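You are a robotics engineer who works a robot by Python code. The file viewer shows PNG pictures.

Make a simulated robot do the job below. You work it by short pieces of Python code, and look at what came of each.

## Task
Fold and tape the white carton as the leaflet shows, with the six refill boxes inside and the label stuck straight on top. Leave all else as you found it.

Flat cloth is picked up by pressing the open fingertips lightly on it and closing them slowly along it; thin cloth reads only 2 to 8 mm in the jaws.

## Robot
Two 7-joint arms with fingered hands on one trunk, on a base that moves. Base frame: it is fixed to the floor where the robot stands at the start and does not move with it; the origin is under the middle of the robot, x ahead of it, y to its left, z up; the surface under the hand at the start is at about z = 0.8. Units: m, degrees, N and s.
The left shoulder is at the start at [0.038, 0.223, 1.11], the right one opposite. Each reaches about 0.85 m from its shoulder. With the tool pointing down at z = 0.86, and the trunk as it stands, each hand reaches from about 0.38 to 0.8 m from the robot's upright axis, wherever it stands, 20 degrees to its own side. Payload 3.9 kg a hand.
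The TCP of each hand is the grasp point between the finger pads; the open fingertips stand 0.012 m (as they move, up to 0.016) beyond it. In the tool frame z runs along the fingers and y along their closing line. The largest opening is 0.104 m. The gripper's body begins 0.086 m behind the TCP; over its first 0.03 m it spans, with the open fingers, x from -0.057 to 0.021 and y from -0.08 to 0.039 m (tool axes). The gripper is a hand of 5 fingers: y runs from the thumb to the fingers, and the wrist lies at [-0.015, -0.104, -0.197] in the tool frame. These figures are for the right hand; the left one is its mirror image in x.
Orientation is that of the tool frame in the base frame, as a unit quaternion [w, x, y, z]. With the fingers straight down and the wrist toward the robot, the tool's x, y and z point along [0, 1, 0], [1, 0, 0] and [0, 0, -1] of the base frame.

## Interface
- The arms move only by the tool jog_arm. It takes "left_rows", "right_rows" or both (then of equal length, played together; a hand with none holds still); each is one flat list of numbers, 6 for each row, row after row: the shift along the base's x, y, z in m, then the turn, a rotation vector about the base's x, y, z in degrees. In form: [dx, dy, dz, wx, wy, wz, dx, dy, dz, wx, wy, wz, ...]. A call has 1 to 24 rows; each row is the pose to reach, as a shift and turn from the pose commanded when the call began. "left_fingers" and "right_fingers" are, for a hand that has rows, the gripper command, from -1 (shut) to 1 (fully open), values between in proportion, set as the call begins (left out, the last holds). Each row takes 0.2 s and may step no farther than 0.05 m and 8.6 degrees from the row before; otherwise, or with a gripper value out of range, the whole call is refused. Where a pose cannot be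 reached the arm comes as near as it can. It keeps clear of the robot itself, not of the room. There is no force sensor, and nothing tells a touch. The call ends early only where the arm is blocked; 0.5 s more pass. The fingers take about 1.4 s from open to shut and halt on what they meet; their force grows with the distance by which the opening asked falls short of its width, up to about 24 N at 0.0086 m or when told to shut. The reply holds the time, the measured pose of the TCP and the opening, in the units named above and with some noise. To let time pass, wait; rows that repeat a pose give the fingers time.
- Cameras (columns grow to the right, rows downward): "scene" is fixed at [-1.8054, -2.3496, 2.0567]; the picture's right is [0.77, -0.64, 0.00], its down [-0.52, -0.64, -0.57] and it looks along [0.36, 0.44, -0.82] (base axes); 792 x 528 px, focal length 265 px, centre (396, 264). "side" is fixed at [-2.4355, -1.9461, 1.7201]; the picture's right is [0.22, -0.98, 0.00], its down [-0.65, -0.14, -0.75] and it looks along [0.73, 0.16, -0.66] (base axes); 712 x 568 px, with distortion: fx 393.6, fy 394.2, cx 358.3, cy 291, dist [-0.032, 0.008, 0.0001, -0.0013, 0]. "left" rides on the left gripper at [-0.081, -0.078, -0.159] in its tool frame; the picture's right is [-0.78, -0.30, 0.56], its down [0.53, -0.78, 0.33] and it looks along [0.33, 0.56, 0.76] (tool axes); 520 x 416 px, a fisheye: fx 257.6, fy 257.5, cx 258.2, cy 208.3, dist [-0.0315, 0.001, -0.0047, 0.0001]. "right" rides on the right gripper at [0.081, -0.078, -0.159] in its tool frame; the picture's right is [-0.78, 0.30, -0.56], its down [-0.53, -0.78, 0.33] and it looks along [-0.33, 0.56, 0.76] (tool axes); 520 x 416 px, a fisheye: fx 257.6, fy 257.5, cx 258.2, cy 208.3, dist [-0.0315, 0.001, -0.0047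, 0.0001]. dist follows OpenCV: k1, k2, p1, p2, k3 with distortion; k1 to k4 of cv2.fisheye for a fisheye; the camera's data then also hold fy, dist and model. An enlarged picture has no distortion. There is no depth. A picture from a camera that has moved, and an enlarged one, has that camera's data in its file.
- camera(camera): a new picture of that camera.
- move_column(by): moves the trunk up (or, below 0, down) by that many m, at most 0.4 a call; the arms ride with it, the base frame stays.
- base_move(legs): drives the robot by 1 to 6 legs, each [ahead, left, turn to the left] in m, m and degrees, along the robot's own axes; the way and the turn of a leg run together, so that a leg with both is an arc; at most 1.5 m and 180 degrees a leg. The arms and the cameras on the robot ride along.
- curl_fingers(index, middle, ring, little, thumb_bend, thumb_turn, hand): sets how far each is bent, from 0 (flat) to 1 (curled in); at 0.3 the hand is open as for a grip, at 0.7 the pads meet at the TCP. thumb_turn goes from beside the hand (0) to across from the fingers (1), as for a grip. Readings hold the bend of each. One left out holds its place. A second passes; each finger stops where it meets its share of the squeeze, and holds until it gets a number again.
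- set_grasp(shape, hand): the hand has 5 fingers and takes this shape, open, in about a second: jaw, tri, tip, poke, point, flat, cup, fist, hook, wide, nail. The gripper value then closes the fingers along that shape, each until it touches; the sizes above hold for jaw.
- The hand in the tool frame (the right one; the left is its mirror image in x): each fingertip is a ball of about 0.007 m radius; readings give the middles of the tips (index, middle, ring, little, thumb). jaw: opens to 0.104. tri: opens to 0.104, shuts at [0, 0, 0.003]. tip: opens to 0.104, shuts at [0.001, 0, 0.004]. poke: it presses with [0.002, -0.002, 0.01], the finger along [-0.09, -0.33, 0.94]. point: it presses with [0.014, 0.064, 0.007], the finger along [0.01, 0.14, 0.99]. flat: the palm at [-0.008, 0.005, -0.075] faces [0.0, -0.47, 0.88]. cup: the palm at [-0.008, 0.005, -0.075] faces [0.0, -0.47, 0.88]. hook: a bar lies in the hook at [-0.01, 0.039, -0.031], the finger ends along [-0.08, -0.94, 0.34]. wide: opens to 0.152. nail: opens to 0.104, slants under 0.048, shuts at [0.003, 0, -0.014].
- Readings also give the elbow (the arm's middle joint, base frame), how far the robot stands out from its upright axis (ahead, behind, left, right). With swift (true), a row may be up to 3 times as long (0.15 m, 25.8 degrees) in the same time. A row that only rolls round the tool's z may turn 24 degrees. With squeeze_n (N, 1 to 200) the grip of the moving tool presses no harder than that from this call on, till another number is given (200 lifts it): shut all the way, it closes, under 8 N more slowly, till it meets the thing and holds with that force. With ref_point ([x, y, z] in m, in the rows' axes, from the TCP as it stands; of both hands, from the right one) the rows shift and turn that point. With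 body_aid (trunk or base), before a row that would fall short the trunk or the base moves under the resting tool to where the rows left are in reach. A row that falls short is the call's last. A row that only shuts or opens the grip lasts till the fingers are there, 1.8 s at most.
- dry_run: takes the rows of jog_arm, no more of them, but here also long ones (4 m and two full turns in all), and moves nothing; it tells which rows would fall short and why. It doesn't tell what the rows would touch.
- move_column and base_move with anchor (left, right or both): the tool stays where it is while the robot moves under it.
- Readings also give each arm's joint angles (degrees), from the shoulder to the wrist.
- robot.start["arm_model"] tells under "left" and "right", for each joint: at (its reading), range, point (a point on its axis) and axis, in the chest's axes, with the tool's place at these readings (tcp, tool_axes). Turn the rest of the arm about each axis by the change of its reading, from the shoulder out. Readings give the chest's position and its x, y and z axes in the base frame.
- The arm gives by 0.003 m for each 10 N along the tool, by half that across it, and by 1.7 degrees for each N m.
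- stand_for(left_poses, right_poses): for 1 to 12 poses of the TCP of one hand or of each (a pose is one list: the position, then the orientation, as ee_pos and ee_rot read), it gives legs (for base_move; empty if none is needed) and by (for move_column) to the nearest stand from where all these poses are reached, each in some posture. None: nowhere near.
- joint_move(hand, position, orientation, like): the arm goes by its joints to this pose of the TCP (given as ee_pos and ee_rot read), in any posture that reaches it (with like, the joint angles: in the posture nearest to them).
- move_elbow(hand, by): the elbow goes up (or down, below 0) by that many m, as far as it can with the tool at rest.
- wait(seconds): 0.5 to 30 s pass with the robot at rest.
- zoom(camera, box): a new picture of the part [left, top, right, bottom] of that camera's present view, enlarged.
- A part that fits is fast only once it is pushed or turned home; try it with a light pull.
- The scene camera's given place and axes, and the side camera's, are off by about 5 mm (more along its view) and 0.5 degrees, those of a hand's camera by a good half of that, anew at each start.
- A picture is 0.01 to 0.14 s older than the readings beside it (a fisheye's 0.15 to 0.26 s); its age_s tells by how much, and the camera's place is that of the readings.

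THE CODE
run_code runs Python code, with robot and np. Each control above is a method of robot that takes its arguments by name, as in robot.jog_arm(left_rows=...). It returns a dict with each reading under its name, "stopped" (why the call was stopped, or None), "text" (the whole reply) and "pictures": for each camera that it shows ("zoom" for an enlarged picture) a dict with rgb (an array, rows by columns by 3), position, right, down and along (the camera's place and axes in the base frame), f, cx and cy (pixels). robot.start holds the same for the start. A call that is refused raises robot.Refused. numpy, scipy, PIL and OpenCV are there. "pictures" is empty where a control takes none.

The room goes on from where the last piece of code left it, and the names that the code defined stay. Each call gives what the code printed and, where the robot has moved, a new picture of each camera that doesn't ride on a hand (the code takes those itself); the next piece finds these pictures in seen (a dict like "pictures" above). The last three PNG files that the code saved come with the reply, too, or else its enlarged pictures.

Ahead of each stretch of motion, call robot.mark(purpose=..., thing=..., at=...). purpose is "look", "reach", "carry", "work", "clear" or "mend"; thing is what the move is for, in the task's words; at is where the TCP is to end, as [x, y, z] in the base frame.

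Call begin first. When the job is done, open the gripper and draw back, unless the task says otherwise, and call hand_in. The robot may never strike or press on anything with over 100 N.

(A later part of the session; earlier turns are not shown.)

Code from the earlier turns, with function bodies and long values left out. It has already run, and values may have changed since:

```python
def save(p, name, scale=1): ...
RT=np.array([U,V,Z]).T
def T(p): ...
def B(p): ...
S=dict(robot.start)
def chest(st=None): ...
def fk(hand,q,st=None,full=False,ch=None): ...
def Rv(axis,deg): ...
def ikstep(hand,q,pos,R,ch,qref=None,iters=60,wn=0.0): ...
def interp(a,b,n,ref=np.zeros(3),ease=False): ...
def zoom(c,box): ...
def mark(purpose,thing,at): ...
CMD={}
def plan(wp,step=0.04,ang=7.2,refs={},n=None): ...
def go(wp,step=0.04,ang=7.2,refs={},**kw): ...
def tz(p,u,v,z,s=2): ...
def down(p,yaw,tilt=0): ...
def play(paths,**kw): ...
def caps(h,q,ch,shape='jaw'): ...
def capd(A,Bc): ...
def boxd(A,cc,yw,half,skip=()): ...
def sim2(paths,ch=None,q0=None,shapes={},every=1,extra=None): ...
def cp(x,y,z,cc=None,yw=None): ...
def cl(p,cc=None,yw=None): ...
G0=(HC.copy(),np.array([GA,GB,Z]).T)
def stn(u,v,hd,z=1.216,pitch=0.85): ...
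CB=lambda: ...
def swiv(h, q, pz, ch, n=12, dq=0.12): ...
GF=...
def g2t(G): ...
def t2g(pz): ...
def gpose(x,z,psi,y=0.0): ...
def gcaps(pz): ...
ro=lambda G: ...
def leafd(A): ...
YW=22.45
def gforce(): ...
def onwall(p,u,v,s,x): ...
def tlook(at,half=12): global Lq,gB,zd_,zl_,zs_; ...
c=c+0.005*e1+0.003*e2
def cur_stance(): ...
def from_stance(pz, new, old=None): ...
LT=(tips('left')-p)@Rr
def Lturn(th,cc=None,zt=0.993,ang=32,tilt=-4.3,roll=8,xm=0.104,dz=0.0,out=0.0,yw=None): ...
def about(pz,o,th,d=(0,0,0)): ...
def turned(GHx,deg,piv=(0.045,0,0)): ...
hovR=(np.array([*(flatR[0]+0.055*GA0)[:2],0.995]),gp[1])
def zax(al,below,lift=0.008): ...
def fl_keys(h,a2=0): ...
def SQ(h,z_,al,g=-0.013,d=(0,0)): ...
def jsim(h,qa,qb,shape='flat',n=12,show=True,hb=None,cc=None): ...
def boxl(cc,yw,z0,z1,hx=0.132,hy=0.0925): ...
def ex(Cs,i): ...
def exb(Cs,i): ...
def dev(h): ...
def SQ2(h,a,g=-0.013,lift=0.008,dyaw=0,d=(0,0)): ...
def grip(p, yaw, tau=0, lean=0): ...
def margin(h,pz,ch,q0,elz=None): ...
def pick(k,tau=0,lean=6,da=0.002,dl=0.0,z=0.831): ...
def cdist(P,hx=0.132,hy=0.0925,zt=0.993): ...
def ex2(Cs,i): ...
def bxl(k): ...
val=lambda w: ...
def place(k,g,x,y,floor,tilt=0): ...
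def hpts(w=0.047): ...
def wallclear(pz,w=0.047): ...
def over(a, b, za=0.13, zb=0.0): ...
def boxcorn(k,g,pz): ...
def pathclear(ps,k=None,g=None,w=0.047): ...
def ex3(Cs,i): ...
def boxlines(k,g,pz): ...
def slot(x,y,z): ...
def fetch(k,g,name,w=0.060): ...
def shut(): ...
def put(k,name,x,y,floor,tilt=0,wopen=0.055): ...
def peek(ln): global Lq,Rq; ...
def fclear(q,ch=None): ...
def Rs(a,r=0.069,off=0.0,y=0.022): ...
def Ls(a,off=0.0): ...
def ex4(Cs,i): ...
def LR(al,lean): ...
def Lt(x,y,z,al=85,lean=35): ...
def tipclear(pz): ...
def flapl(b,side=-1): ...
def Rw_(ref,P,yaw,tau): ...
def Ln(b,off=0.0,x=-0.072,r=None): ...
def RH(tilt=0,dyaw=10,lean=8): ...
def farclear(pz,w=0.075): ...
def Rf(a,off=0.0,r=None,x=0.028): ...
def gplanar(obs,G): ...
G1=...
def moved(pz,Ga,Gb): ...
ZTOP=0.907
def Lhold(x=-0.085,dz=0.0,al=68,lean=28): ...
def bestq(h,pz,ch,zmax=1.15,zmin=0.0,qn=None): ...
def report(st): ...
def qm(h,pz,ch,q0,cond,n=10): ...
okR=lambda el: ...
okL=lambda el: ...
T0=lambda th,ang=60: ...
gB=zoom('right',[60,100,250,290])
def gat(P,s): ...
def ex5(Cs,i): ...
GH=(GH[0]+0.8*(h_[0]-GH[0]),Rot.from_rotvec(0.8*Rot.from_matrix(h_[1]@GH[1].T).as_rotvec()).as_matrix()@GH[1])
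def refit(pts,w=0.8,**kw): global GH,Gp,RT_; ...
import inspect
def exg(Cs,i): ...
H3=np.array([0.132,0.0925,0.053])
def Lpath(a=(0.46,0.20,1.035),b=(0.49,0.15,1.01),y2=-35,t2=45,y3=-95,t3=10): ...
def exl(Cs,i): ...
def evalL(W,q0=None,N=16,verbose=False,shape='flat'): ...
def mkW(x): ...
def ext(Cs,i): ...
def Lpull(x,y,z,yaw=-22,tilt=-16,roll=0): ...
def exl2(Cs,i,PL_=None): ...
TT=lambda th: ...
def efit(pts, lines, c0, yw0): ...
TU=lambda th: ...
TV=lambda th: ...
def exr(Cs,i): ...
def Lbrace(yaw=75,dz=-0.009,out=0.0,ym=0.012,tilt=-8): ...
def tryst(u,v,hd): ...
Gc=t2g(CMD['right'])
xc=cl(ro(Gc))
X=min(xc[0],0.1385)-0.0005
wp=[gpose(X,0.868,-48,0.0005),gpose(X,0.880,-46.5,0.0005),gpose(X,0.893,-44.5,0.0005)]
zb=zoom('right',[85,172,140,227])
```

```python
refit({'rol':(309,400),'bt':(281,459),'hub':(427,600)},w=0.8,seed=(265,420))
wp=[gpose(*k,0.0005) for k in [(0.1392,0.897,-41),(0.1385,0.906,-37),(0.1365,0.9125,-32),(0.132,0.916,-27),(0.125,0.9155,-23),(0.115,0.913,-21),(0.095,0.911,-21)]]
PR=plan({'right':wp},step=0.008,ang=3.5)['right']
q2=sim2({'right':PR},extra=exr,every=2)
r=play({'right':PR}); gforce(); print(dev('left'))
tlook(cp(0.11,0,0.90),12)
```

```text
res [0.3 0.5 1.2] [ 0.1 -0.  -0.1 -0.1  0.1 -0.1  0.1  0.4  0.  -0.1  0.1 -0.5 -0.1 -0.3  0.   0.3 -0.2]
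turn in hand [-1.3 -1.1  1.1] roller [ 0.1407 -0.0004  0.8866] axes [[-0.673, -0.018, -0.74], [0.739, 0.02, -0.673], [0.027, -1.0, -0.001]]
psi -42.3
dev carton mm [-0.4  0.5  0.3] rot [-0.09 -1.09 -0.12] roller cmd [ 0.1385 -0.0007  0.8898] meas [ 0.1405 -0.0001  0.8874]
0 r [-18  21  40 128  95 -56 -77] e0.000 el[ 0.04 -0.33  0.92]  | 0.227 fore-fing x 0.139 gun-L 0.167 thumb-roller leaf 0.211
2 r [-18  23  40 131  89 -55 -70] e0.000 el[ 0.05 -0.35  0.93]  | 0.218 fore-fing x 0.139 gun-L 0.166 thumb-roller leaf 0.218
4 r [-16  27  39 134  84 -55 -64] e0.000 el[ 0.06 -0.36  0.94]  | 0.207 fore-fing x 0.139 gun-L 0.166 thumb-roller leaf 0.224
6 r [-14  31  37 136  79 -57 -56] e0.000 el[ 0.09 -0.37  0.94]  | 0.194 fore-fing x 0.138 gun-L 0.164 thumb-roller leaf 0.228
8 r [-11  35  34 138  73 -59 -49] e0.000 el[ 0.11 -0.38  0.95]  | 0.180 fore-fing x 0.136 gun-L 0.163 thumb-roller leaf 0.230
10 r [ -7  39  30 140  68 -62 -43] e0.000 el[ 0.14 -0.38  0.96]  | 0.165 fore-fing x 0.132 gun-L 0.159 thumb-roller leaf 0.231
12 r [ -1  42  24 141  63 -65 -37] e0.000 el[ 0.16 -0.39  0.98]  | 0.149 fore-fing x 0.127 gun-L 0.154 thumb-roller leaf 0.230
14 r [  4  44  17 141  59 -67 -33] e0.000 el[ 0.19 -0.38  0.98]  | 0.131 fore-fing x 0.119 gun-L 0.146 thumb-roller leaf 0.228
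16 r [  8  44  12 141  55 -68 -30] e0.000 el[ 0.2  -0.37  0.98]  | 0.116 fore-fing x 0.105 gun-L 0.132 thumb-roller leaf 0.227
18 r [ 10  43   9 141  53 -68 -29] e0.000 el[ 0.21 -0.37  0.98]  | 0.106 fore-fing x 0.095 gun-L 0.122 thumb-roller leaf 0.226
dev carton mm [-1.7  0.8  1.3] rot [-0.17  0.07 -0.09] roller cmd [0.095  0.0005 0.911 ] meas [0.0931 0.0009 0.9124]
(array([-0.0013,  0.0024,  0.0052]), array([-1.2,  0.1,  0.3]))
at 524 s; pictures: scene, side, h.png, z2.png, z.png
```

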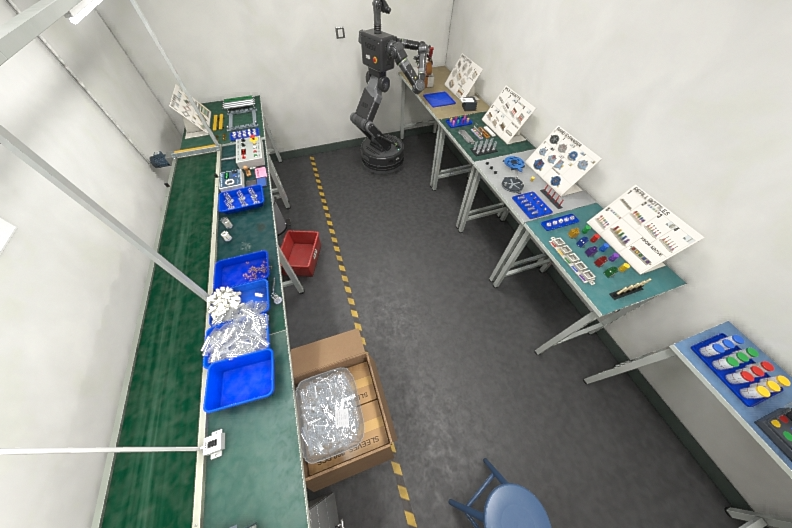

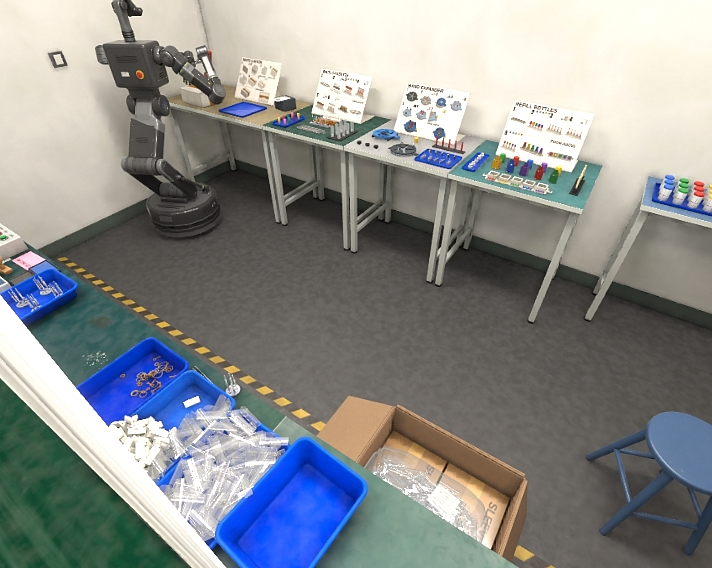

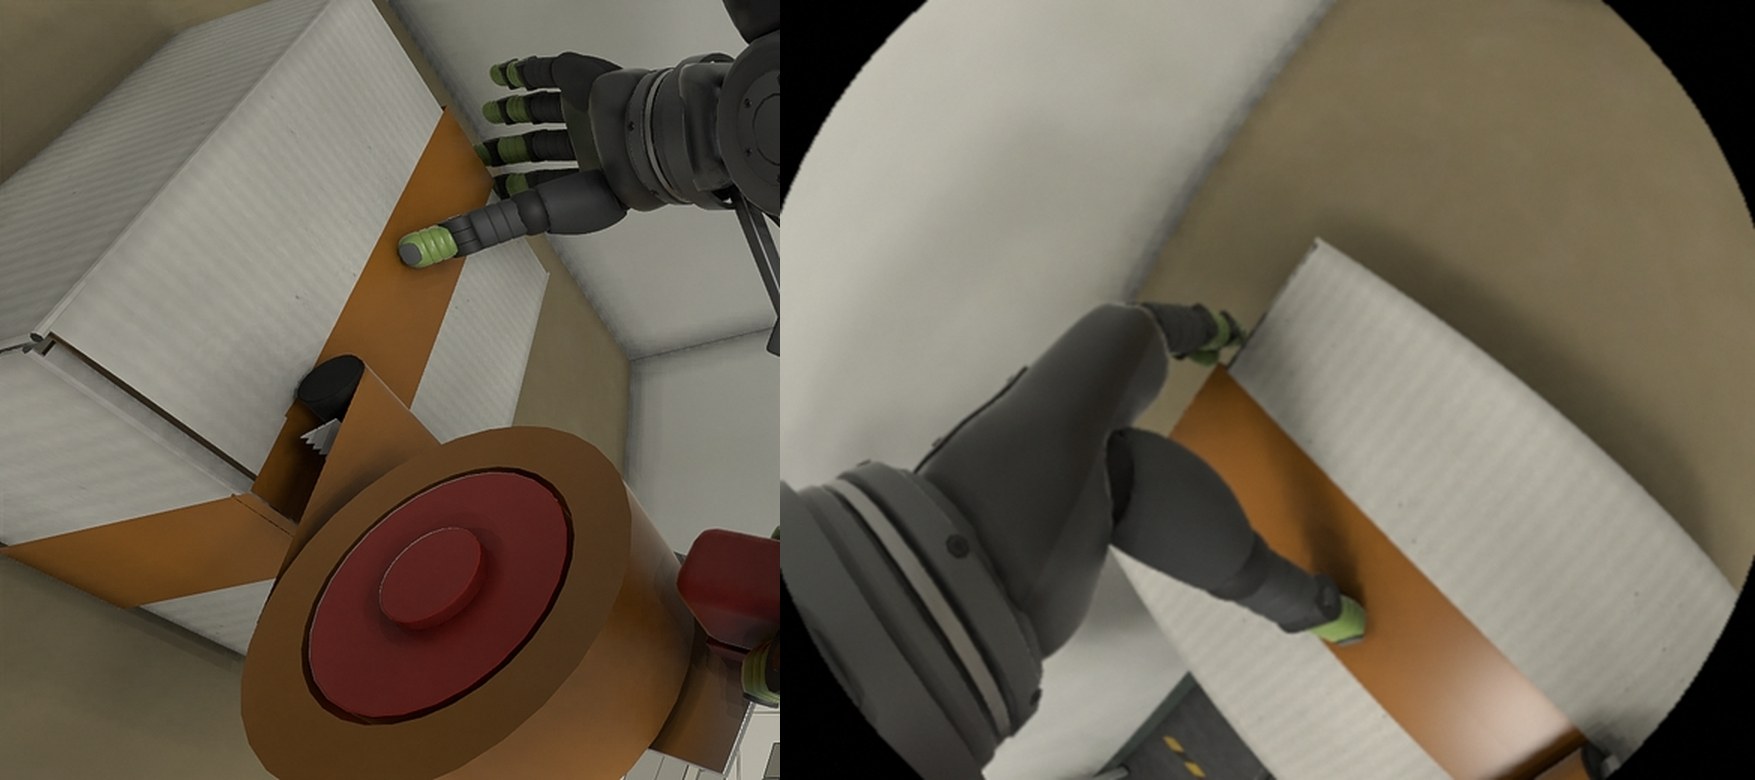

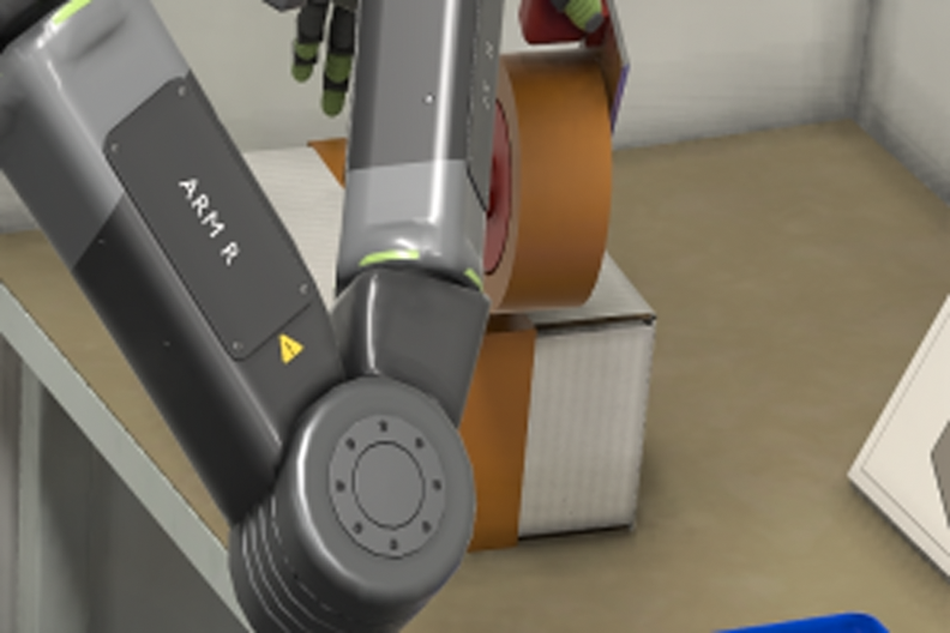

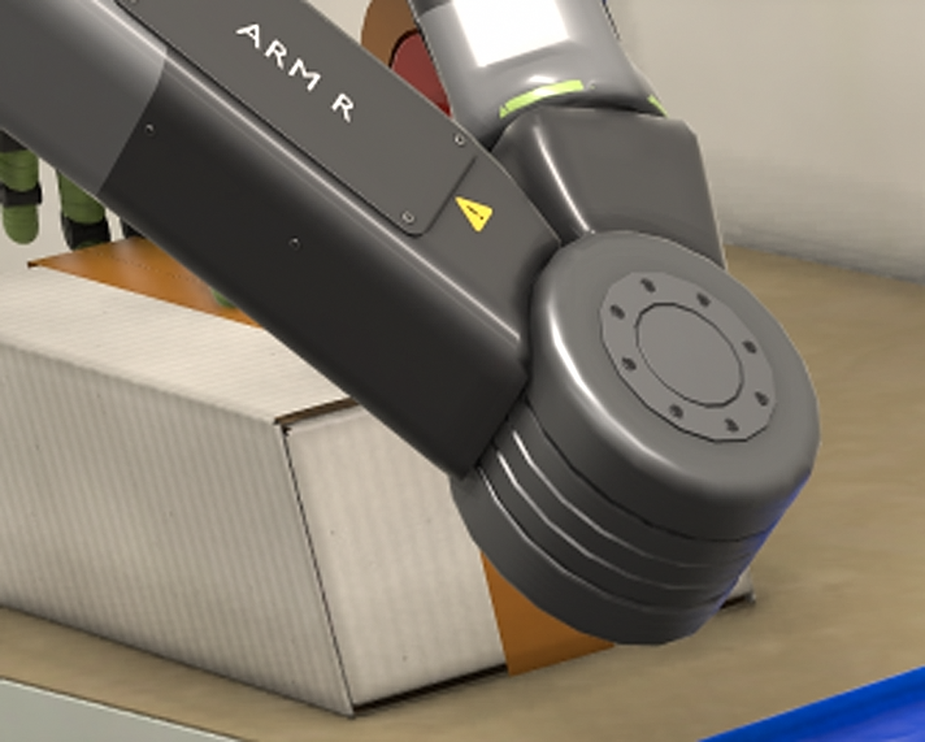

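```python
refit({'rol':(331,378),'bt':(302,435),'hub':(432,577),'pc':(719,770)},w=1.0,seed=(270,410))
zb=zoom('right',[85,178,145,238]); save(zb,'z2.png',1.7)
print(cl(tz(gB,287,416,0.906,1.5)),cl(tz(gB,250,493,0.906,1.5)))
```

```text
res [0.3 0.5 1.3 0.5] [-0.2 -0.2 -0.2 -0.4  0.1  0.3  0.3  0.6  0.2 -0.4 -0.4 -0.4 -0.2 -0.1  0.2  0.3 -0.2]
turn in hand [ 1.2 -0.1 -2.4] roller [0.0835 0.0003 0.9175] axes [[-0.398, -0.003, -0.917], [0.917, -0.023, -0.398], [-0.02, -1.0, 0.012]]
psi -23.5
dev carton mm [-1.7  0.8  1.3] rot [-0.17  0.07 -0.09] roller cmd [ 0.0854 -0.0002  0.9161] meas [0.0835 0.0003 0.9175]
[ 0.0984 -0.0248  0.906 ] [ 0.1316 -0.024   0.906 ]
at 524 s; pictures: z2.png
```

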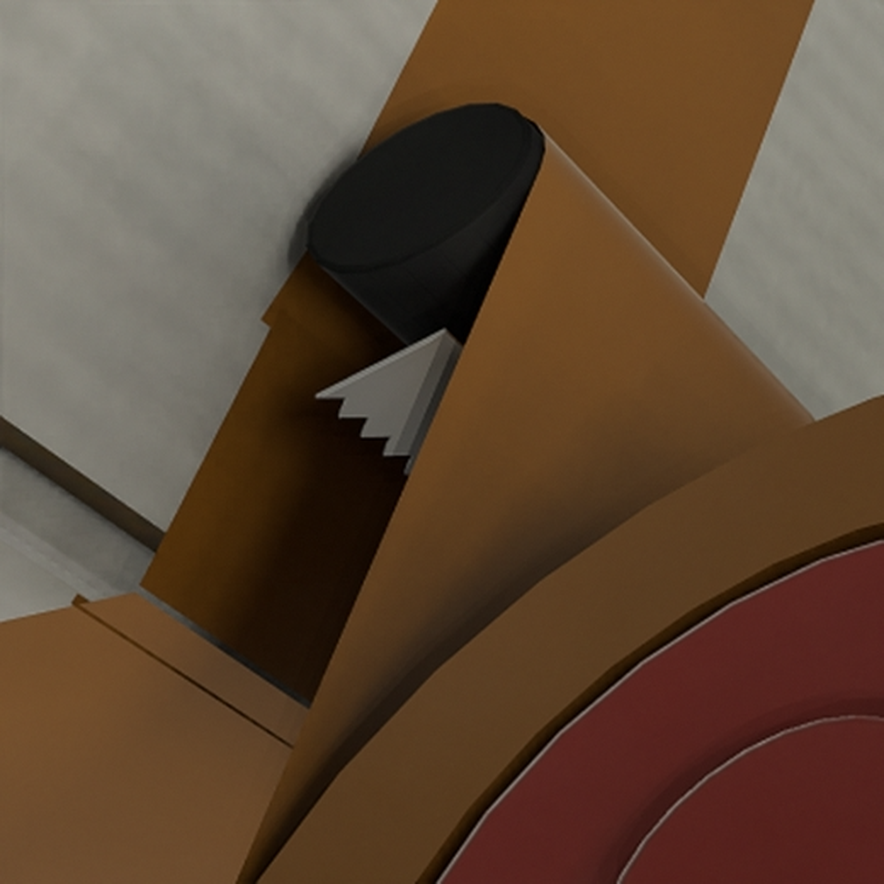

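```python
wp=[gpose(*k,0.0005) for k in [(0.081,0.9148,-33),(0.078,0.9135,-46),(0.078,0.9105,-53)]]
PR=plan({'right':wp},step=0.02,ang=5)['right']
q2=sim2({'right':PR},extra=exr,every=2)
mark('work','cut the tape on the top seam',wp[-1][0])
r=play({'right':PR}); gforce(); print(dev('left'))
tlook(cp(0.11,0,0.90),12)
zb=zoom('right',[90,165,150,225]); save(zb,'z2.png',1.3)
```

```text
0 r [  5  43  12 141  54 -65 -31] e0.000 el[ 0.19 -0.37  0.98]  | 0.111 fore-fing x 0.084 gun-L 0.111 thumb-roller leaf 0.230
2 r [ -8  38  22 138  64 -52 -43] e0.000 el[ 0.13 -0.38  0.96]  | 0.137 fore-fing x 0.081 gun-L 0.107 thumb-roller leaf 0.227
4 r [-18  32  27 134  79 -41 -60] e0.000 el[ 0.07 -0.38  0.95]  | 0.164 fore-fing x 0.078 gun-L 0.105 thumb-roller leaf 0.219
6 r [-22  25  29 128  99 -38 -82] e0.000 el[ 0.04 -0.36  0.94]  | 0.190 fore-fing x 0.078 gun-L 0.105 thumb-roller leaf 0.209
7 r [-22  23  29 126 103 -40 -86] e0.000 el[ 0.03 -0.35  0.93]  | 0.196 fore-fing x 0.078 gun-L 0.105 thumb-roller leaf 0.207
dev carton mm [-1.9 -0.4  2.6] rot [ 0.35  0.53 -0.14] roller cmd [0.078  0.0005 0.9105] meas [0.0752 0.0011 0.9146]
(array([-0.0014,  0.0021,  0.0056]), array([-1.1,  0.1,  0.2]))
at 526 s; pictures: scene, side, h.png, z.png, z2.png
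```

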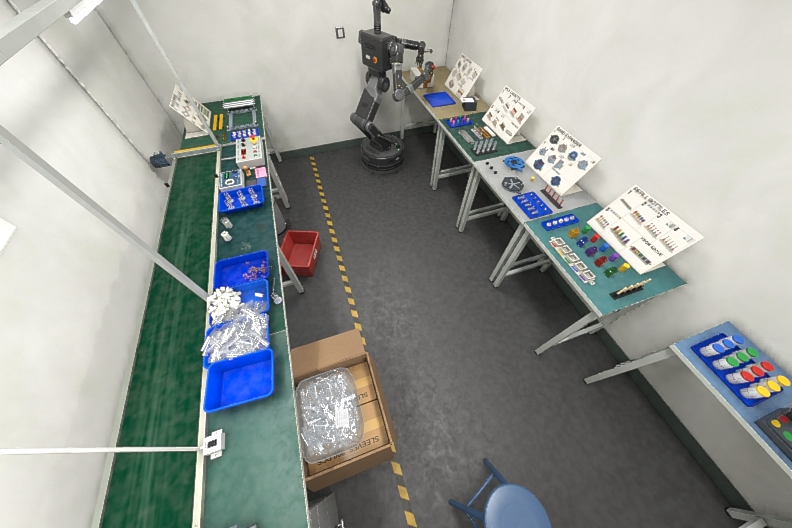

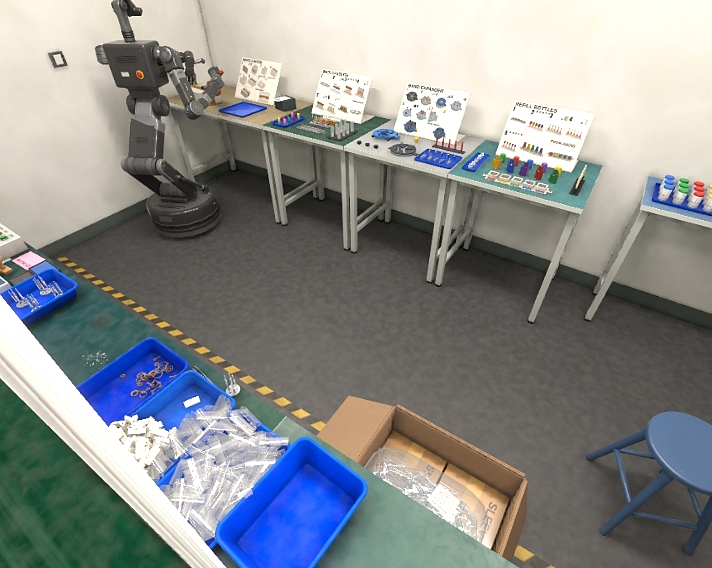

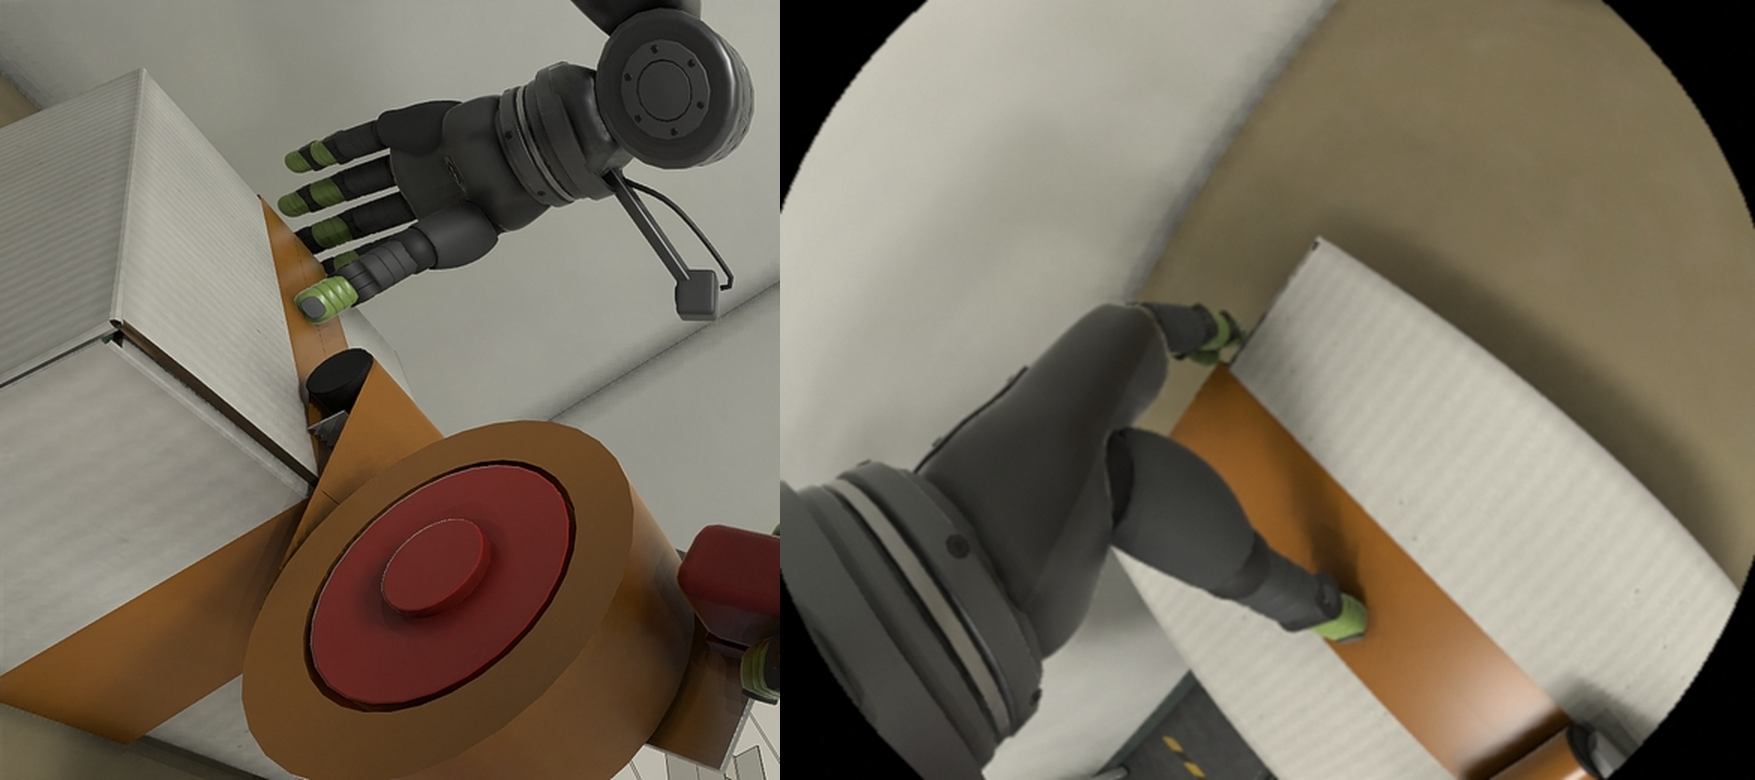

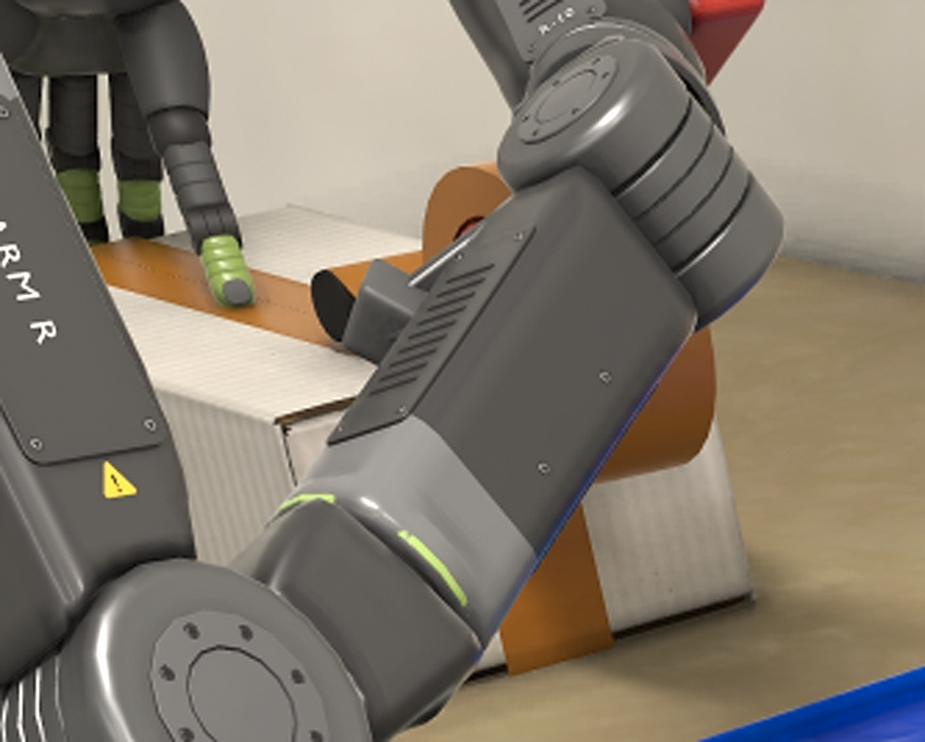

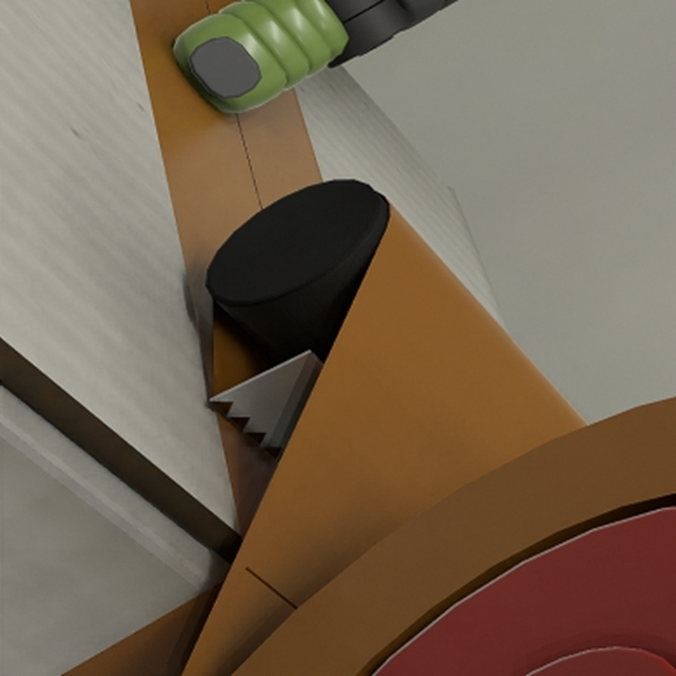

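```python
refit({'rol':(339,375),'bt':(309,431),'hub':(435,568),'pc':(715,763)},w=1.0,seed=(270,410))
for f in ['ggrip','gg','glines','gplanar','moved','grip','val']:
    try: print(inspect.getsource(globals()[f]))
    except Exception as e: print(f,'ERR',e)
np.set_printoptions(suppress=True,linewidth=200)
print('G0',G0[0].round(4),G0[1].round(3)); print('G1',G1[0].round(4),G1[1].round(3)); print('hovR',hovR[0].round(4),hovR[1].round(3)); print('GH',GH[0].round(4),GH[1].round(3))
print('hov gun',t2g(hovR)[0].round(4),t2g(hovR)[1].round(3))
print('rest tcp',g2t(G0)[0].round(4),g2t(G0)[1].round(3))
for k in GF: print(k,(G0[0]+G0[1]@GF[k]).round(3))
```

```text
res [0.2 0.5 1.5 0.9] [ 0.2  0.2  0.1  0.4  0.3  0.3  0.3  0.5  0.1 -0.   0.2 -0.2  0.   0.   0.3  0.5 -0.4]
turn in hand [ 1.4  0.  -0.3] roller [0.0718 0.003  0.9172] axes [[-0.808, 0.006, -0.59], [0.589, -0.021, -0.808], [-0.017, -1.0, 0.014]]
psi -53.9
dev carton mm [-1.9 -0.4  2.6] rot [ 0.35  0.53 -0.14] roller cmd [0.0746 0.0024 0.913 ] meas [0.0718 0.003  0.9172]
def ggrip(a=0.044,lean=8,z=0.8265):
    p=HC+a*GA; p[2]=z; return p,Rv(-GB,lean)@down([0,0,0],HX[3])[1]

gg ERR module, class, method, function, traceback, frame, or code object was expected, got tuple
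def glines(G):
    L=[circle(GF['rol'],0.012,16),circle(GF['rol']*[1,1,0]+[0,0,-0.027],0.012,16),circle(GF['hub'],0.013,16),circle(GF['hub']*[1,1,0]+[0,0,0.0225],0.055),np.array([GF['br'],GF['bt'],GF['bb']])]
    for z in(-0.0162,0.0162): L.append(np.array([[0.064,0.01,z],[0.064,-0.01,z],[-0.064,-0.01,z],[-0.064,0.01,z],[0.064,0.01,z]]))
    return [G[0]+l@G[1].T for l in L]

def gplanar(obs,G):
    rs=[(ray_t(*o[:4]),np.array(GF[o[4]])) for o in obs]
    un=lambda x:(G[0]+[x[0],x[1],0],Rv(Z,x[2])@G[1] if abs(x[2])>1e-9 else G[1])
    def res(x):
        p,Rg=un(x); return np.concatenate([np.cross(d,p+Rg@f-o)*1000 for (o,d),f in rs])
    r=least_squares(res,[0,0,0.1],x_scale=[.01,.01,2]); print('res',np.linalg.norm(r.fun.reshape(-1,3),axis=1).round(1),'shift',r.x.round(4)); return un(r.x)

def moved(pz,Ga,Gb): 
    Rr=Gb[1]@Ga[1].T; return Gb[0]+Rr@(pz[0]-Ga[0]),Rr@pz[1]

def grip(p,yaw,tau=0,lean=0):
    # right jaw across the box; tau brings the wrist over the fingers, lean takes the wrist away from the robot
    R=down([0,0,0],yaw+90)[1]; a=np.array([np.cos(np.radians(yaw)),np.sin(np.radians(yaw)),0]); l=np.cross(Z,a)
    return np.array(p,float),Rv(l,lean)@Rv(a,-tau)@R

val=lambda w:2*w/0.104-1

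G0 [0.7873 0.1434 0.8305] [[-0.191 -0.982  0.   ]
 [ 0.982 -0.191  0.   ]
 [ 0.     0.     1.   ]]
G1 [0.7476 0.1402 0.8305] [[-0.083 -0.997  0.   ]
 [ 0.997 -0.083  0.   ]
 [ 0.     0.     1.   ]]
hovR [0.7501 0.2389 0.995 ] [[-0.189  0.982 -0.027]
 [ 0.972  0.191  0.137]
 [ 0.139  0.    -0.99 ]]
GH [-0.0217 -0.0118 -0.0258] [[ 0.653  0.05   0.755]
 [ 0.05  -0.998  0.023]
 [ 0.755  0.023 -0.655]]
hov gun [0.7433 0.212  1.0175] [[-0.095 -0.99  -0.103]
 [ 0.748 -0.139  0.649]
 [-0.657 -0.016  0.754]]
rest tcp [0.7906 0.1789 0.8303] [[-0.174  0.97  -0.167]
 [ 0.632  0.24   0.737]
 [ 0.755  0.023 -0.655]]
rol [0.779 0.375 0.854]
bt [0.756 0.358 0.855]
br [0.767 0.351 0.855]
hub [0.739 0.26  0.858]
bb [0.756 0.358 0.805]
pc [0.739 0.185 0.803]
at 526 s; pictures: none, as the robot has not moved
```

```python
ga,gb=G0[1][:,0],G0[1][:,1]
KC=np.array([0.2404,-0.0364,-0.0305]); KT=-GH[1].T@GH[0]; print('TCP in gun',KT.round(4))
Kw=G0[0]+G0[1]@KC; print('contact',Kw.round(4))
def gtilt(be,dz=0.0,off=np.zeros(3)):
    Rb=Rv(gb,be); Rg=Rb@G0[1]; return Kw+off+np.array([0,0,dz])-Rg@KC,Rg
print(gtilt(41)[1].round(3))
BE=41; Rret=g2t(gtilt(BE))[1]; print(Rret.round(3))
def ret(be,dz=0.0,off=np.zeros(3)):
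    G=gtilt(be,dz,off); return G[0]+G[1]@KT,Rret
for be in (41,30,20,10,0): print(be,ret(be)[0].round(4))
print([k for k in S if 'stand' in k or 'out' in k], [S[k] for k in S if 'stand' in k])
def tryret(u,v,hd,z=1.216):
    ch=stn(u,v,hd,z,0.85); q=np.array([50,10,-40,70,30,-80,0.]); out=[]
    for pz in [ret(41,0.035),ret(41),ret(20),ret(0,-0.004)]:
        q,e=ikstep('right',q,B(pz[0]),RT@pz[1],ch,iters=150); Cs=caps('right',q,ch); out.append('%s e%.3f box%.3f leaf%.3f'%(q.round().astype(int),e,boxd(Cs,c,YW,H3)[0],leafd(Cs)))
    print((u,v,hd,z),out[0],'|',out[-1])
for st in [(0.04,-0.02,45),(0.045,0.02,45),(0.045,0.05,40),(0.045,0.07,35),(0.045,0.10,30),(0.045,0.12,24.5),(0.045,0.07,35,1.15),(0.045,0.05,30,1.12)]: tryret(*st)
```

```text
TCP in gun [ 0.0343 -0.0101 -0.0002]
contact [0.777  0.3863 0.8   ]
[[-0.144 -0.982 -0.125]
 [ 0.741 -0.191  0.644]
 [-0.656 -0.     0.755]]
[[-0.238  0.97  -0.049]
 [ 0.961  0.243  0.133]
 [ 0.141 -0.016 -0.99 ]]
41 [0.7772 0.2481 0.9581]
30 [0.7824 0.2209 0.9293]
20 [0.7863 0.2013 0.8989]
10 [0.789  0.1872 0.8656]
0 [0.7906 0.1789 0.8303]
['stands out', "left joints allow a turn about the tool's z of", "right joints allow a turn about the tool's z of"] [[0.625, 0.349, 0.28, 0.472]]
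(0.04, -0.02, 45, 1.216) [ 68  18 -22  45  15 -74  35] e0.000 box0.136 leaf0.165 | [ 52  22 -19  42  17 -55  33] e0.000 box0.080 leaf0.071
(0.045, 0.02, 45, 1.216) [ 61  23 -19  58  17 -79  35] e0.000 box0.108 leaf0.165 | [ 44  27 -16  53  20 -59  32] e0.000 box0.067 leaf0.071
(0.045, 0.05, 40, 1.216) [ 62  20 -21  57  18 -78  33] e0.000 box0.109 leaf0.165 | [ 47  24 -18  51  21 -58  29] e0.000 box0.065 leaf0.071
(0.045, 0.07, 35, 1.216) [ 65  16 -23  53  19 -76  31] e0.000 box0.117 leaf0.165 | [ 50  20 -21  46  22 -55  25] e0.000 box0.068 leaf0.071
(0.045, 0.1, 30, 1.216) [ 66  13 -24  50  20 -75  28] e0.000 box0.122 leaf0.165 | [ 53  17 -22  41  23 -53  21] e0.000 box0.069 leaf0.071
(0.045, 0.12, 24.5, 1.216) [ 69   8 -26  43  21 -71  25] e0.000 box0.137 leaf0.165 | [ 58  12 -24  31  25 -49  16] e0.000 box0.084 leaf0.071
(0.045, 0.07, 35, 1.15) [ 71  16 -23  52  20 -82  30] e0.000 box0.085 leaf0.165 | [ 53  23 -20  55  22 -66  27] e0.000 box0.028 leaf0.071
(0.045, 0.05, 30, 1.12) [ 83   6 -26  33  19 -76  28] e0.000 box0.116 leaf0.165 | [ 62  14 -24  44  21 -65  26] e0.000 box0.030 leaf0.071
at 526 s; pictures: none, as the robot has not moved
```

```python
NEW=(0.045,0.05,38.0); old=cur_stance()
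Lpark=down([0.36,0.295,1.04],-10,25); Lp0=from_stance(Lpark,NEW)
Rmid=(np.array([0.575,0.065,1.115]),Rret); Rp0=from_stance(Rmid,NEW); print(Lp0[0],Rp0[0])
L0=CMD['left']; R0c=CMD['right']
Lup=(L0[0]+np.array([0,0.002,0.05]),L0[1]); Rup=(R0c[0]+np.array([0,0,0.035]),R0c[1])
PP=plan({'left':[Lup,Lp0],'right':[Rup,Rp0]}); PL=PP['left']; PR=PP['right']
def exb(Cs,i):
    g=gcaps(PR[i]); return 'gun-L %.3f %s-%s'%capd(Cs['left'],g)+' leaf %.3f'%leafd({**g,**Cs['right']})+' gunbox %.3f %s '%boxd(g,c,YW,H3)+ex4(Cs,i)+' tips %.3f'%cdist(np.array([PL[i][0]+PL[i][1]@t for t in LT]),zt=ZTOP)
qq=sim2(PP,extra=exb,every=2)
chN=stn(*NEW,1.216,0.85); keep=dict(CMD); CMD['left']=Lpark; CMD['right']=Rmid
hov=ret(41,0.035); PP2=plan({'right':[(np.array([0.70,0.19,1.085]),Rret),hov],'left':[Lpark]}); CMD.update(keep)
PL=PP2['left']; PR=PP2['right']; q3=sim2(PP2,ch=chN,q0=qq,extra=exb)
```

```text
[0.328  0.1795 1.04  ] [ 0.4819 -0.0952  1.115 ]
0 l [ 78  -5 -86  54  49 -96  99] e0.000 el[0.19 0.31 1.14] r [-21  24  30 128 100 -40 -81] e0.000 el[ 0.03 -0.35  0.93]  | 0.190 fore-fing gun-L 0.100 thumb-roller leaf 0.214 gunbox -0.009 neck Lmaxv 0.379 tips 0.012
2 l [  84   -1  -83   64   51 -102   97] e0.000 el[0.19 0.33 1.18] r [-21  34  32 136  83 -35 -50] e0.000 el[ 0.07 -0.39  0.96]  | 0.194 fore-fing gun-L 0.100 thumb-roller leaf 0.242 gunbox 0.046 neck Lmaxv 0.403 tips 0.067
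4 l [  85    7  -83   83   50 -101   95] e0.000 el[0.17 0.38 1.19] r [-13  36  31 141  59 -47 -17] e0.000 el[ 0.1  -0.38  0.96]  | 0.169 cam-fing gun-L 0.106 thumb-roller leaf 0.251 gunbox 0.062 neck Lmaxv 0.447 tips 0.099
6 l [ 85  14 -83  97  47 -96  92] e0.000 el[0.15 0.41 1.19] r [ -3  38  27 143  47 -64   3] e0.000 el[ 0.15 -0.37  0.96]  | 0.170 cam-palm gun-L 0.123 thumb-roller leaf 0.245 gunbox 0.067 neck Lmaxv 0.481 tips 0.117
8 l [ 85  21 -84 108  43 -89  87] e0.000 el[0.12 0.44 1.19] r [  9  43  19 143  41 -79  19] e0.000 el[ 0.2  -0.37  0.98]  | 0.171 cam-cam gun-L 0.146 fing-roller leaf 0.238 gunbox 0.069 neck Lmaxv 0.511 tips 0.122
10 l [ 84  28 -85 118  39 -79  81] e0.000 el[0.1  0.47 1.18] r [ 22  46  10 140  40 -94  32] e0.000 el[ 0.25 -0.36  1.01]  | 0.155 cam-cam gun-L 0.149 fing-roller leaf 0.231 gunbox 0.069 neck Lmaxv 0.538 tips 0.129
12 l [ 83  35 -86 125  35 -68  73] e0.000 el[0.06 0.49 1.18] r [  33   46    1  135   41 -106   41] e0.000 el[ 0.29 -0.34  1.03]  | 0.186 cam-cam gun-L 0.155 fing-neck leaf 0.226 gunbox 0.064 roller Lmaxv 0.562 tips 0.137
14 l [ 82  41 -87 129  33 -55  65] e0.000 el[0.03 0.51 1.18] r [  43   46   -7  128   44 -115   49] e0.000 el[ 0.31 -0.33  1.06]  | 0.237 palm-cam gun-L 0.151 fing-roll leaf 0.222 gunbox 0.059 roller Lmaxv 0.582 tips 0.145
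16 l [ 81  45 -89 131  33 -46  59] e0.000 el[0.01 0.52 1.18] r [  50   51  -16  123   51 -115   59] e0.000 el[ 0.32 -0.34  1.09]  | 0.241 palm-cam gun-L 0.146 fing-roll leaf 0.220 gunbox 0.056 roller Lmaxv 0.592 tips 0.150
0 r [  51   50  -18  121   49 -114   59] e0.000 el[ 0.48 -0.2   1.09] l [ 81  45 -89 132  32 -47  59] e0.000 el[-0.03  0.55  1.18]  | 0.238 palm-cam gun-L 0.144 fing-roll leaf 0.194 gunbox 0.059 roller Lmaxv 0.624 tips 0.138
1 r [  55   47  -22  115   46 -112   56] e0.000 el[ 0.49 -0.18  1.1 ] l [ 81  45 -89 132  32 -47  59] e0.000 el[-0.03  0.55  1.18]  | 0.233 palm-cam gun-L 0.143 fing-roll leaf 0.181 gunbox 0.065 roller Lmaxv 0.624 tips 0.138
2 r [  58   43  -26  108   42 -108   54] e0.000 el[ 0.5  -0.16  1.1 ] l [ 81  45 -89 132  32 -47  59] e0.000 el[-0.03  0.55  1.18]  | 0.232 palm-cam gun-L 0.149 fing-roll leaf 0.170 gunbox 0.071 neck Lmaxv 0.624 tips 0.138
3 r [  61   40  -29  100   39 -105   51] e0.000 el[ 0.5  -0.14  1.1 ] l [ 81  45 -89 132  32 -47  59] e0.000 el[-0.03  0.55  1.18]  | 0.235 palm-cam gun-L 0.161 fing-roll leaf 0.164 gunbox 0.083 neck Lmaxv 0.624 tips 0.138
4 r [  63   37  -31   91   36 -100   49] e0.000 el[ 0.5  -0.11  1.11] l [ 81  45 -89 132  32 -47  59] e0.000 el[-0.03  0.55  1.18]  | 0.242 palm-cam gun-L 0.179 fing-roll leaf 0.162 gunbox 0.084 roll Lmaxv 0.624 tips 0.138
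5 r [ 65  33 -33  82  34 -95  46] e0.000 el[ 0.5  -0.09  1.11] l [ 81  45 -89 132  32 -47  59] e0.000 el[-0.03  0.55  1.18]  | 0.252 fing-cam gun-L 0.201 fing-roll leaf 0.161 gunbox 0.088 roll Lmaxv 0.624 tips 0.138
6 r [ 66  30 -35  74  32 -89  44] e0.000 el[ 0.5  -0.07  1.11] l [ 81  45 -89 132  32 -47  59] e0.000 el[-0.03  0.55  1.18]  | 0.259 fing-cam gun-L 0.226 fing-roll leaf 0.152 gunbox 0.090 roll Lmaxv 0.624 tips 0.138
7 r [ 67  27 -36  65  31 -83  42] e0.000 el[ 0.5  -0.06  1.11] l [ 81  45 -89 132  32 -47  59] e0.000 el[-0.03  0.55  1.18]  | 0.260 fing-fore gun-L 0.251 fing-roll leaf 0.147 gunbox 0.095 roll Lmaxv 0.624 tips 0.138
8 r [ 67  25 -37  57  30 -76  40] e0.000 el[ 0.49 -0.04  1.11] l [ 81  45 -89 132  32 -47  59] e0.000 el[-0.03  0.55  1.18]  | 0.252 fing-fore gun-L 0.276 fing-roll leaf 0.147 gunbox 0.104 roll Lmaxv 0.624 tips 0.138
9 r [ 68  23 -37  53  30 -74  39] e0.000 el[ 0.49 -0.03  1.11] l [ 81  45 -89 132  32 -47  59] e0.000 el[-0.03  0.55  1.18]  | 0.249 fing-fore gun-L 0.286 fing-roll leaf 0.148 gunbox 0.109 roll Lmaxv 0.624 tips 0.138
at 526 s; pictures: none, as the robot has not moved
```

```python
NEW=(0.045,0.035,41.0)
Lp0=down([0.47,0.165,1.02],-22,22)
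Rp0=(np.array([0.485,-0.17,1.085]),interp(R0c,from_stance(Rmid,NEW),2)[0][1])
PP=plan({'left':[Lup,Lp0],'right':[Rup,Rp0]}); PL=PP['left']; PR=PP['right']
qq=sim2(PP,extra=exb,every=2)
ch=chest(); qs=swiv('left',qq['left'],Lp0,ch,n=14)
for q in qs[::3]: print(q.round().astype(int),T(fk('left',q,full=True,ch=ch)[2][3]).round(3))
ql=min(qs,key=lambda q:abs(T(fk('left',q,full=True,ch=ch)[2][3])[2]-1.03)); print(ql.round())
ride=lambda pz:from_stance(pz,cur_stance(),NEW)
chN=stn(*NEW,1.216,0.85); keep=dict(CMD); CMD['left']=ride(Lp0); CMD['right']=ride(Rp0); print(CMD['left'][0],CMD['right'][0])
Lpark=down([0.375,0.29,1.0],-15,22)
hov=ret(41,0.035); PP2=plan({'right':[(np.array([0.68,0.15,1.09]),Rret),hov],'left':[Lpark]}); CMD.update(keep)
PL=PP2['left']; PR=PP2['right']; q3=sim2(PP2,ch=chN,q0={'left':ql,'right':qq['right']},extra=exb)
```

```text
0 l [ 78  -5 -86  54  49 -97  99] e0.000 el[0.19 0.31 1.14] r [-21  23  30 127 101 -41 -83] e0.000 el[ 0.03 -0.35  0.93]  | 0.192 fore-fing gun-L 0.100 thumb-roller leaf 0.211 gunbox -0.015 neck Lmaxv 0.380 tips 0.012
2 l [  84   -2  -83   63   51 -101   96] e0.000 el[0.19 0.33 1.18] r [-21  28  32 131  96 -38 -71] e0.000 el[ 0.05 -0.37  0.94]  | 0.200 cam-fing gun-L 0.104 thumb-roller leaf 0.229 gunbox 0.022 neck Lmaxv 0.400 tips 0.065
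4 l [ 85   4 -84  75  49 -96  91] e0.000 el[0.18 0.36 1.18] r [-22  34  34 134  84 -36 -50] e0.000 el[ 0.06 -0.39  0.96]  | 0.182 cam-fing gun-L 0.111 thumb-roller leaf 0.235 gunbox 0.039 neck Lmaxv 0.429 tips 0.088
6 l [ 85   9 -85  84  46 -88  85] e0.000 el[0.16 0.39 1.18] r [-20  35  35 136  72 -39 -32] e0.000 el[ 0.07 -0.4   0.97]  | 0.181 cam-fing gun-L 0.121 thumb-roller leaf 0.236 gunbox 0.044 neck Lmaxv 0.455 tips 0.102
8 l [ 85  14 -85  92  43 -79  79] e0.000 el[0.15 0.41 1.18] r [-17  36  37 137  64 -46 -19] e0.000 el[ 0.09 -0.4   0.97]  | 0.199 cam-fing gun-L 0.134 thumb-roller leaf 0.227 gunbox 0.047 neck Lmaxv 0.478 tips 0.102
10 l [ 84  18 -86  97  40 -68  71] e0.000 el[0.13 0.43 1.18] r [-14  38  37 138  58 -53  -8] e0.000 el[ 0.11 -0.4   0.97]  | 0.224 cam-palm gun-L 0.148 thumb-roller leaf 0.219 gunbox 0.048 neck Lmaxv 0.499 tips 0.099
12 l [ 83  22 -87  99  40 -55  61] e0.000 el[0.12 0.45 1.17] r [-11  41  37 137  54 -60   1] e0.000 el[ 0.12 -0.4   0.97]  | 0.248 cam-cam gun-L 0.153 fing-roller leaf 0.210 gunbox 0.049 neck Lmaxv 0.516 tips 0.095
14 l [ 83  25 -89  99  43 -42  49] e0.000 el[0.11 0.46 1.17] r [ -8  43  36 136  52 -66   8] e0.000 el[ 0.14 -0.4   0.98]  | 0.262 cam-cam gun-L 0.149 fing-roller leaf 0.202 gunbox 0.051 neck Lmaxv 0.527 tips 0.090
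15 l [ 83  25 -89  99  44 -39  47] e0.000 el[0.1  0.46 1.18] r [ -7  44  35 136  51 -68  10] e0.000 el[ 0.15 -0.4   0.99]  | 0.266 cam-cam gun-L 0.148 fing-roller leaf 0.201 gunbox 0.052 neck Lmaxv 0.529 tips 0.089
[ 115   13 -132   99   13  -19  112] [0.126 0.402 1.337]
[ 111   17 -126   99   24  -21   97] [0.123 0.419 1.315]
[ 106   20 -119   99   33  -24   81] [0.119 0.436 1.286]
[  98   23 -109   99   39  -29   67] [0.114 0.45  1.25 ]
[ 90  25 -98  99  43 -35  54] [0.109 0.458 1.207]
[ 80  25 -85  99  45 -41  43] [0.103 0.457 1.159]
[ 70  23 -72  99  44 -48  33] [0.098 0.445 1.111]
[ 60  19 -60  99  42 -55  23] [0.094 0.421 1.064]
[ 52  13 -47  99  38 -63  13] [0.09  0.385 1.022]
[ 44   5 -36  99  33 -69   3] [0.088 0.337 0.989]
[ 54.  15. -51.  99.  39. -60.  16.]
[0.4869 0.3234 1.02  ] [0.5981 0.007  1.085 ]
0 r [ -5  45  33 137  49 -71  14] e0.000 el[ 0.35 -0.31  0.99] l [ 54  16 -51 101  39 -61  17] e0.000 el[0.06 0.44 1.03]  | 0.258 cam-cam gun-L 0.145 fing-roller leaf 0.150 gunbox 0.045 roll Lmaxv 0.511 tips 0.101
1 r [  2  50  25 135  46 -77  24] e0.000 el[ 0.38 -0.3   1.01] l [ 53  17 -51 102  40 -61  17] e0.000 el[0.05 0.44 1.03]  | 0.243 cam-cam gun-L 0.140 fing-roller leaf 0.153 gunbox 0.048 roll Lmaxv 0.513 tips 0.098
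2 r [ 11  54  15 133  44 -83  33] e0.000 el[ 0.42 -0.29  1.03] l [ 52  19 -51 105  40 -61  16] e0.000 el[0.04 0.45 1.03]  | 0.234 cam-cam gun-L 0.138 fing-roller leaf 0.156 gunbox 0.052 neck Lmaxv 0.516 tips 0.095
3 r [ 23  55   4 128  43 -89  41] e0.000 el[ 0.44 -0.27  1.05] l [ 51  20 -51 107  41 -61  16] e0.000 el[0.03 0.45 1.03]  | 0.232 cam-cam gun-L 0.139 fing-neck leaf 0.160 gunbox 0.055 neck Lmaxv 0.518 tips 0.093
4 r [ 34  53  -6 123  42 -96  45] e0.000 el[ 0.47 -0.24  1.06] l [ 50  21 -51 108  41 -61  16] e0.000 el[0.02 0.45 1.02]  | 0.230 palm-cam gun-L 0.139 fing-roll leaf 0.152 gunbox 0.058 neck Lmaxv 0.520 tips 0.090
5 r [  44   49  -14  115   40 -101   48] e0.000 el[ 0.48 -0.2   1.07] l [ 50  22 -51 110  42 -61  16] e0.000 el[0.02 0.45 1.02]  | 0.220 palm-cam gun-L 0.128 fing-roll leaf 0.145 gunbox 0.065 neck Lmaxv 0.523 tips 0.088
6 r [  53   43  -20  105   37 -105   49] e0.000 el[ 0.5  -0.16  1.08] l [ 49  24 -51 112  43 -61  16] e0.000 el[0.01 0.45 1.02]  | 0.218 palm-cam gun-L 0.123 fing-roll leaf 0.141 gunbox 0.075 roll Lmaxv 0.525 tips 0.088
7 r [  58   39  -24   95   35 -103   47] e0.000 el[ 0.5  -0.12  1.09] l [ 48  25 -51 114  43 -61  15] e0.000 el[0.   0.46 1.02]  | 0.224 palm-cam gun-L 0.131 fing-roll leaf 0.146 gunbox 0.083 roll Lmaxv 0.527 tips 0.088
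8 r [ 60  35 -27  87  32 -98  45] e0.000 el[ 0.5  -0.1   1.09] l [ 47  26 -51 116  44 -61  15] e0.000 el[-0.01  0.46  1.02]  | 0.227 palm-cam gun-L 0.151 fing-roll leaf 0.150 gunbox 0.083 roll Lmaxv 0.529 tips 0.090
9 r [ 62  32 -29  78  30 -92  44] e0.000 el[ 0.5  -0.08  1.09] l [ 46  28 -51 118  45 -60  15] e0.000 el[-0.02  0.46  1.02]  | 0.234 palm-cam gun-L 0.179 fing-roll leaf 0.143 gunbox 0.082 roll Lmaxv 0.530 tips 0.093
10 r [ 63  29 -30  69  28 -85  42] e0.000 el[ 0.5  -0.06  1.09] l [ 45  29 -51 119  45 -60  14] e0.000 el[-0.02  0.46  1.02]  | 0.247 fing-cam gun-L 0.211 fing-roll leaf 0.140 gunbox 0.088 roll Lmaxv 0.532 tips 0.096
11 r [ 65  26 -32  60  26 -79  40] e0.000 el[ 0.5  -0.04  1.1 ] l [ 45  30 -51 121  46 -60  14] e0.000 el[-0.03  0.46  1.01]  | 0.246 palm-fore gun-L 0.242 fing-roll leaf 0.145 gunbox 0.102 roll Lmaxv 0.534 tips 0.100
12 r [ 66  24 -32  55  26 -76  39] e0.000 el[ 0.5  -0.03  1.1 ] l [ 44  31 -51 122  46 -60  14] e0.000 el[-0.03  0.46  1.01]  | 0.244 fing-fore gun-L 0.256 fing-roll leaf 0.148 gunbox 0.109 roll Lmaxv 0.534 tips 0.102
at 526 s; pictures: none, as the robot has not moved
```

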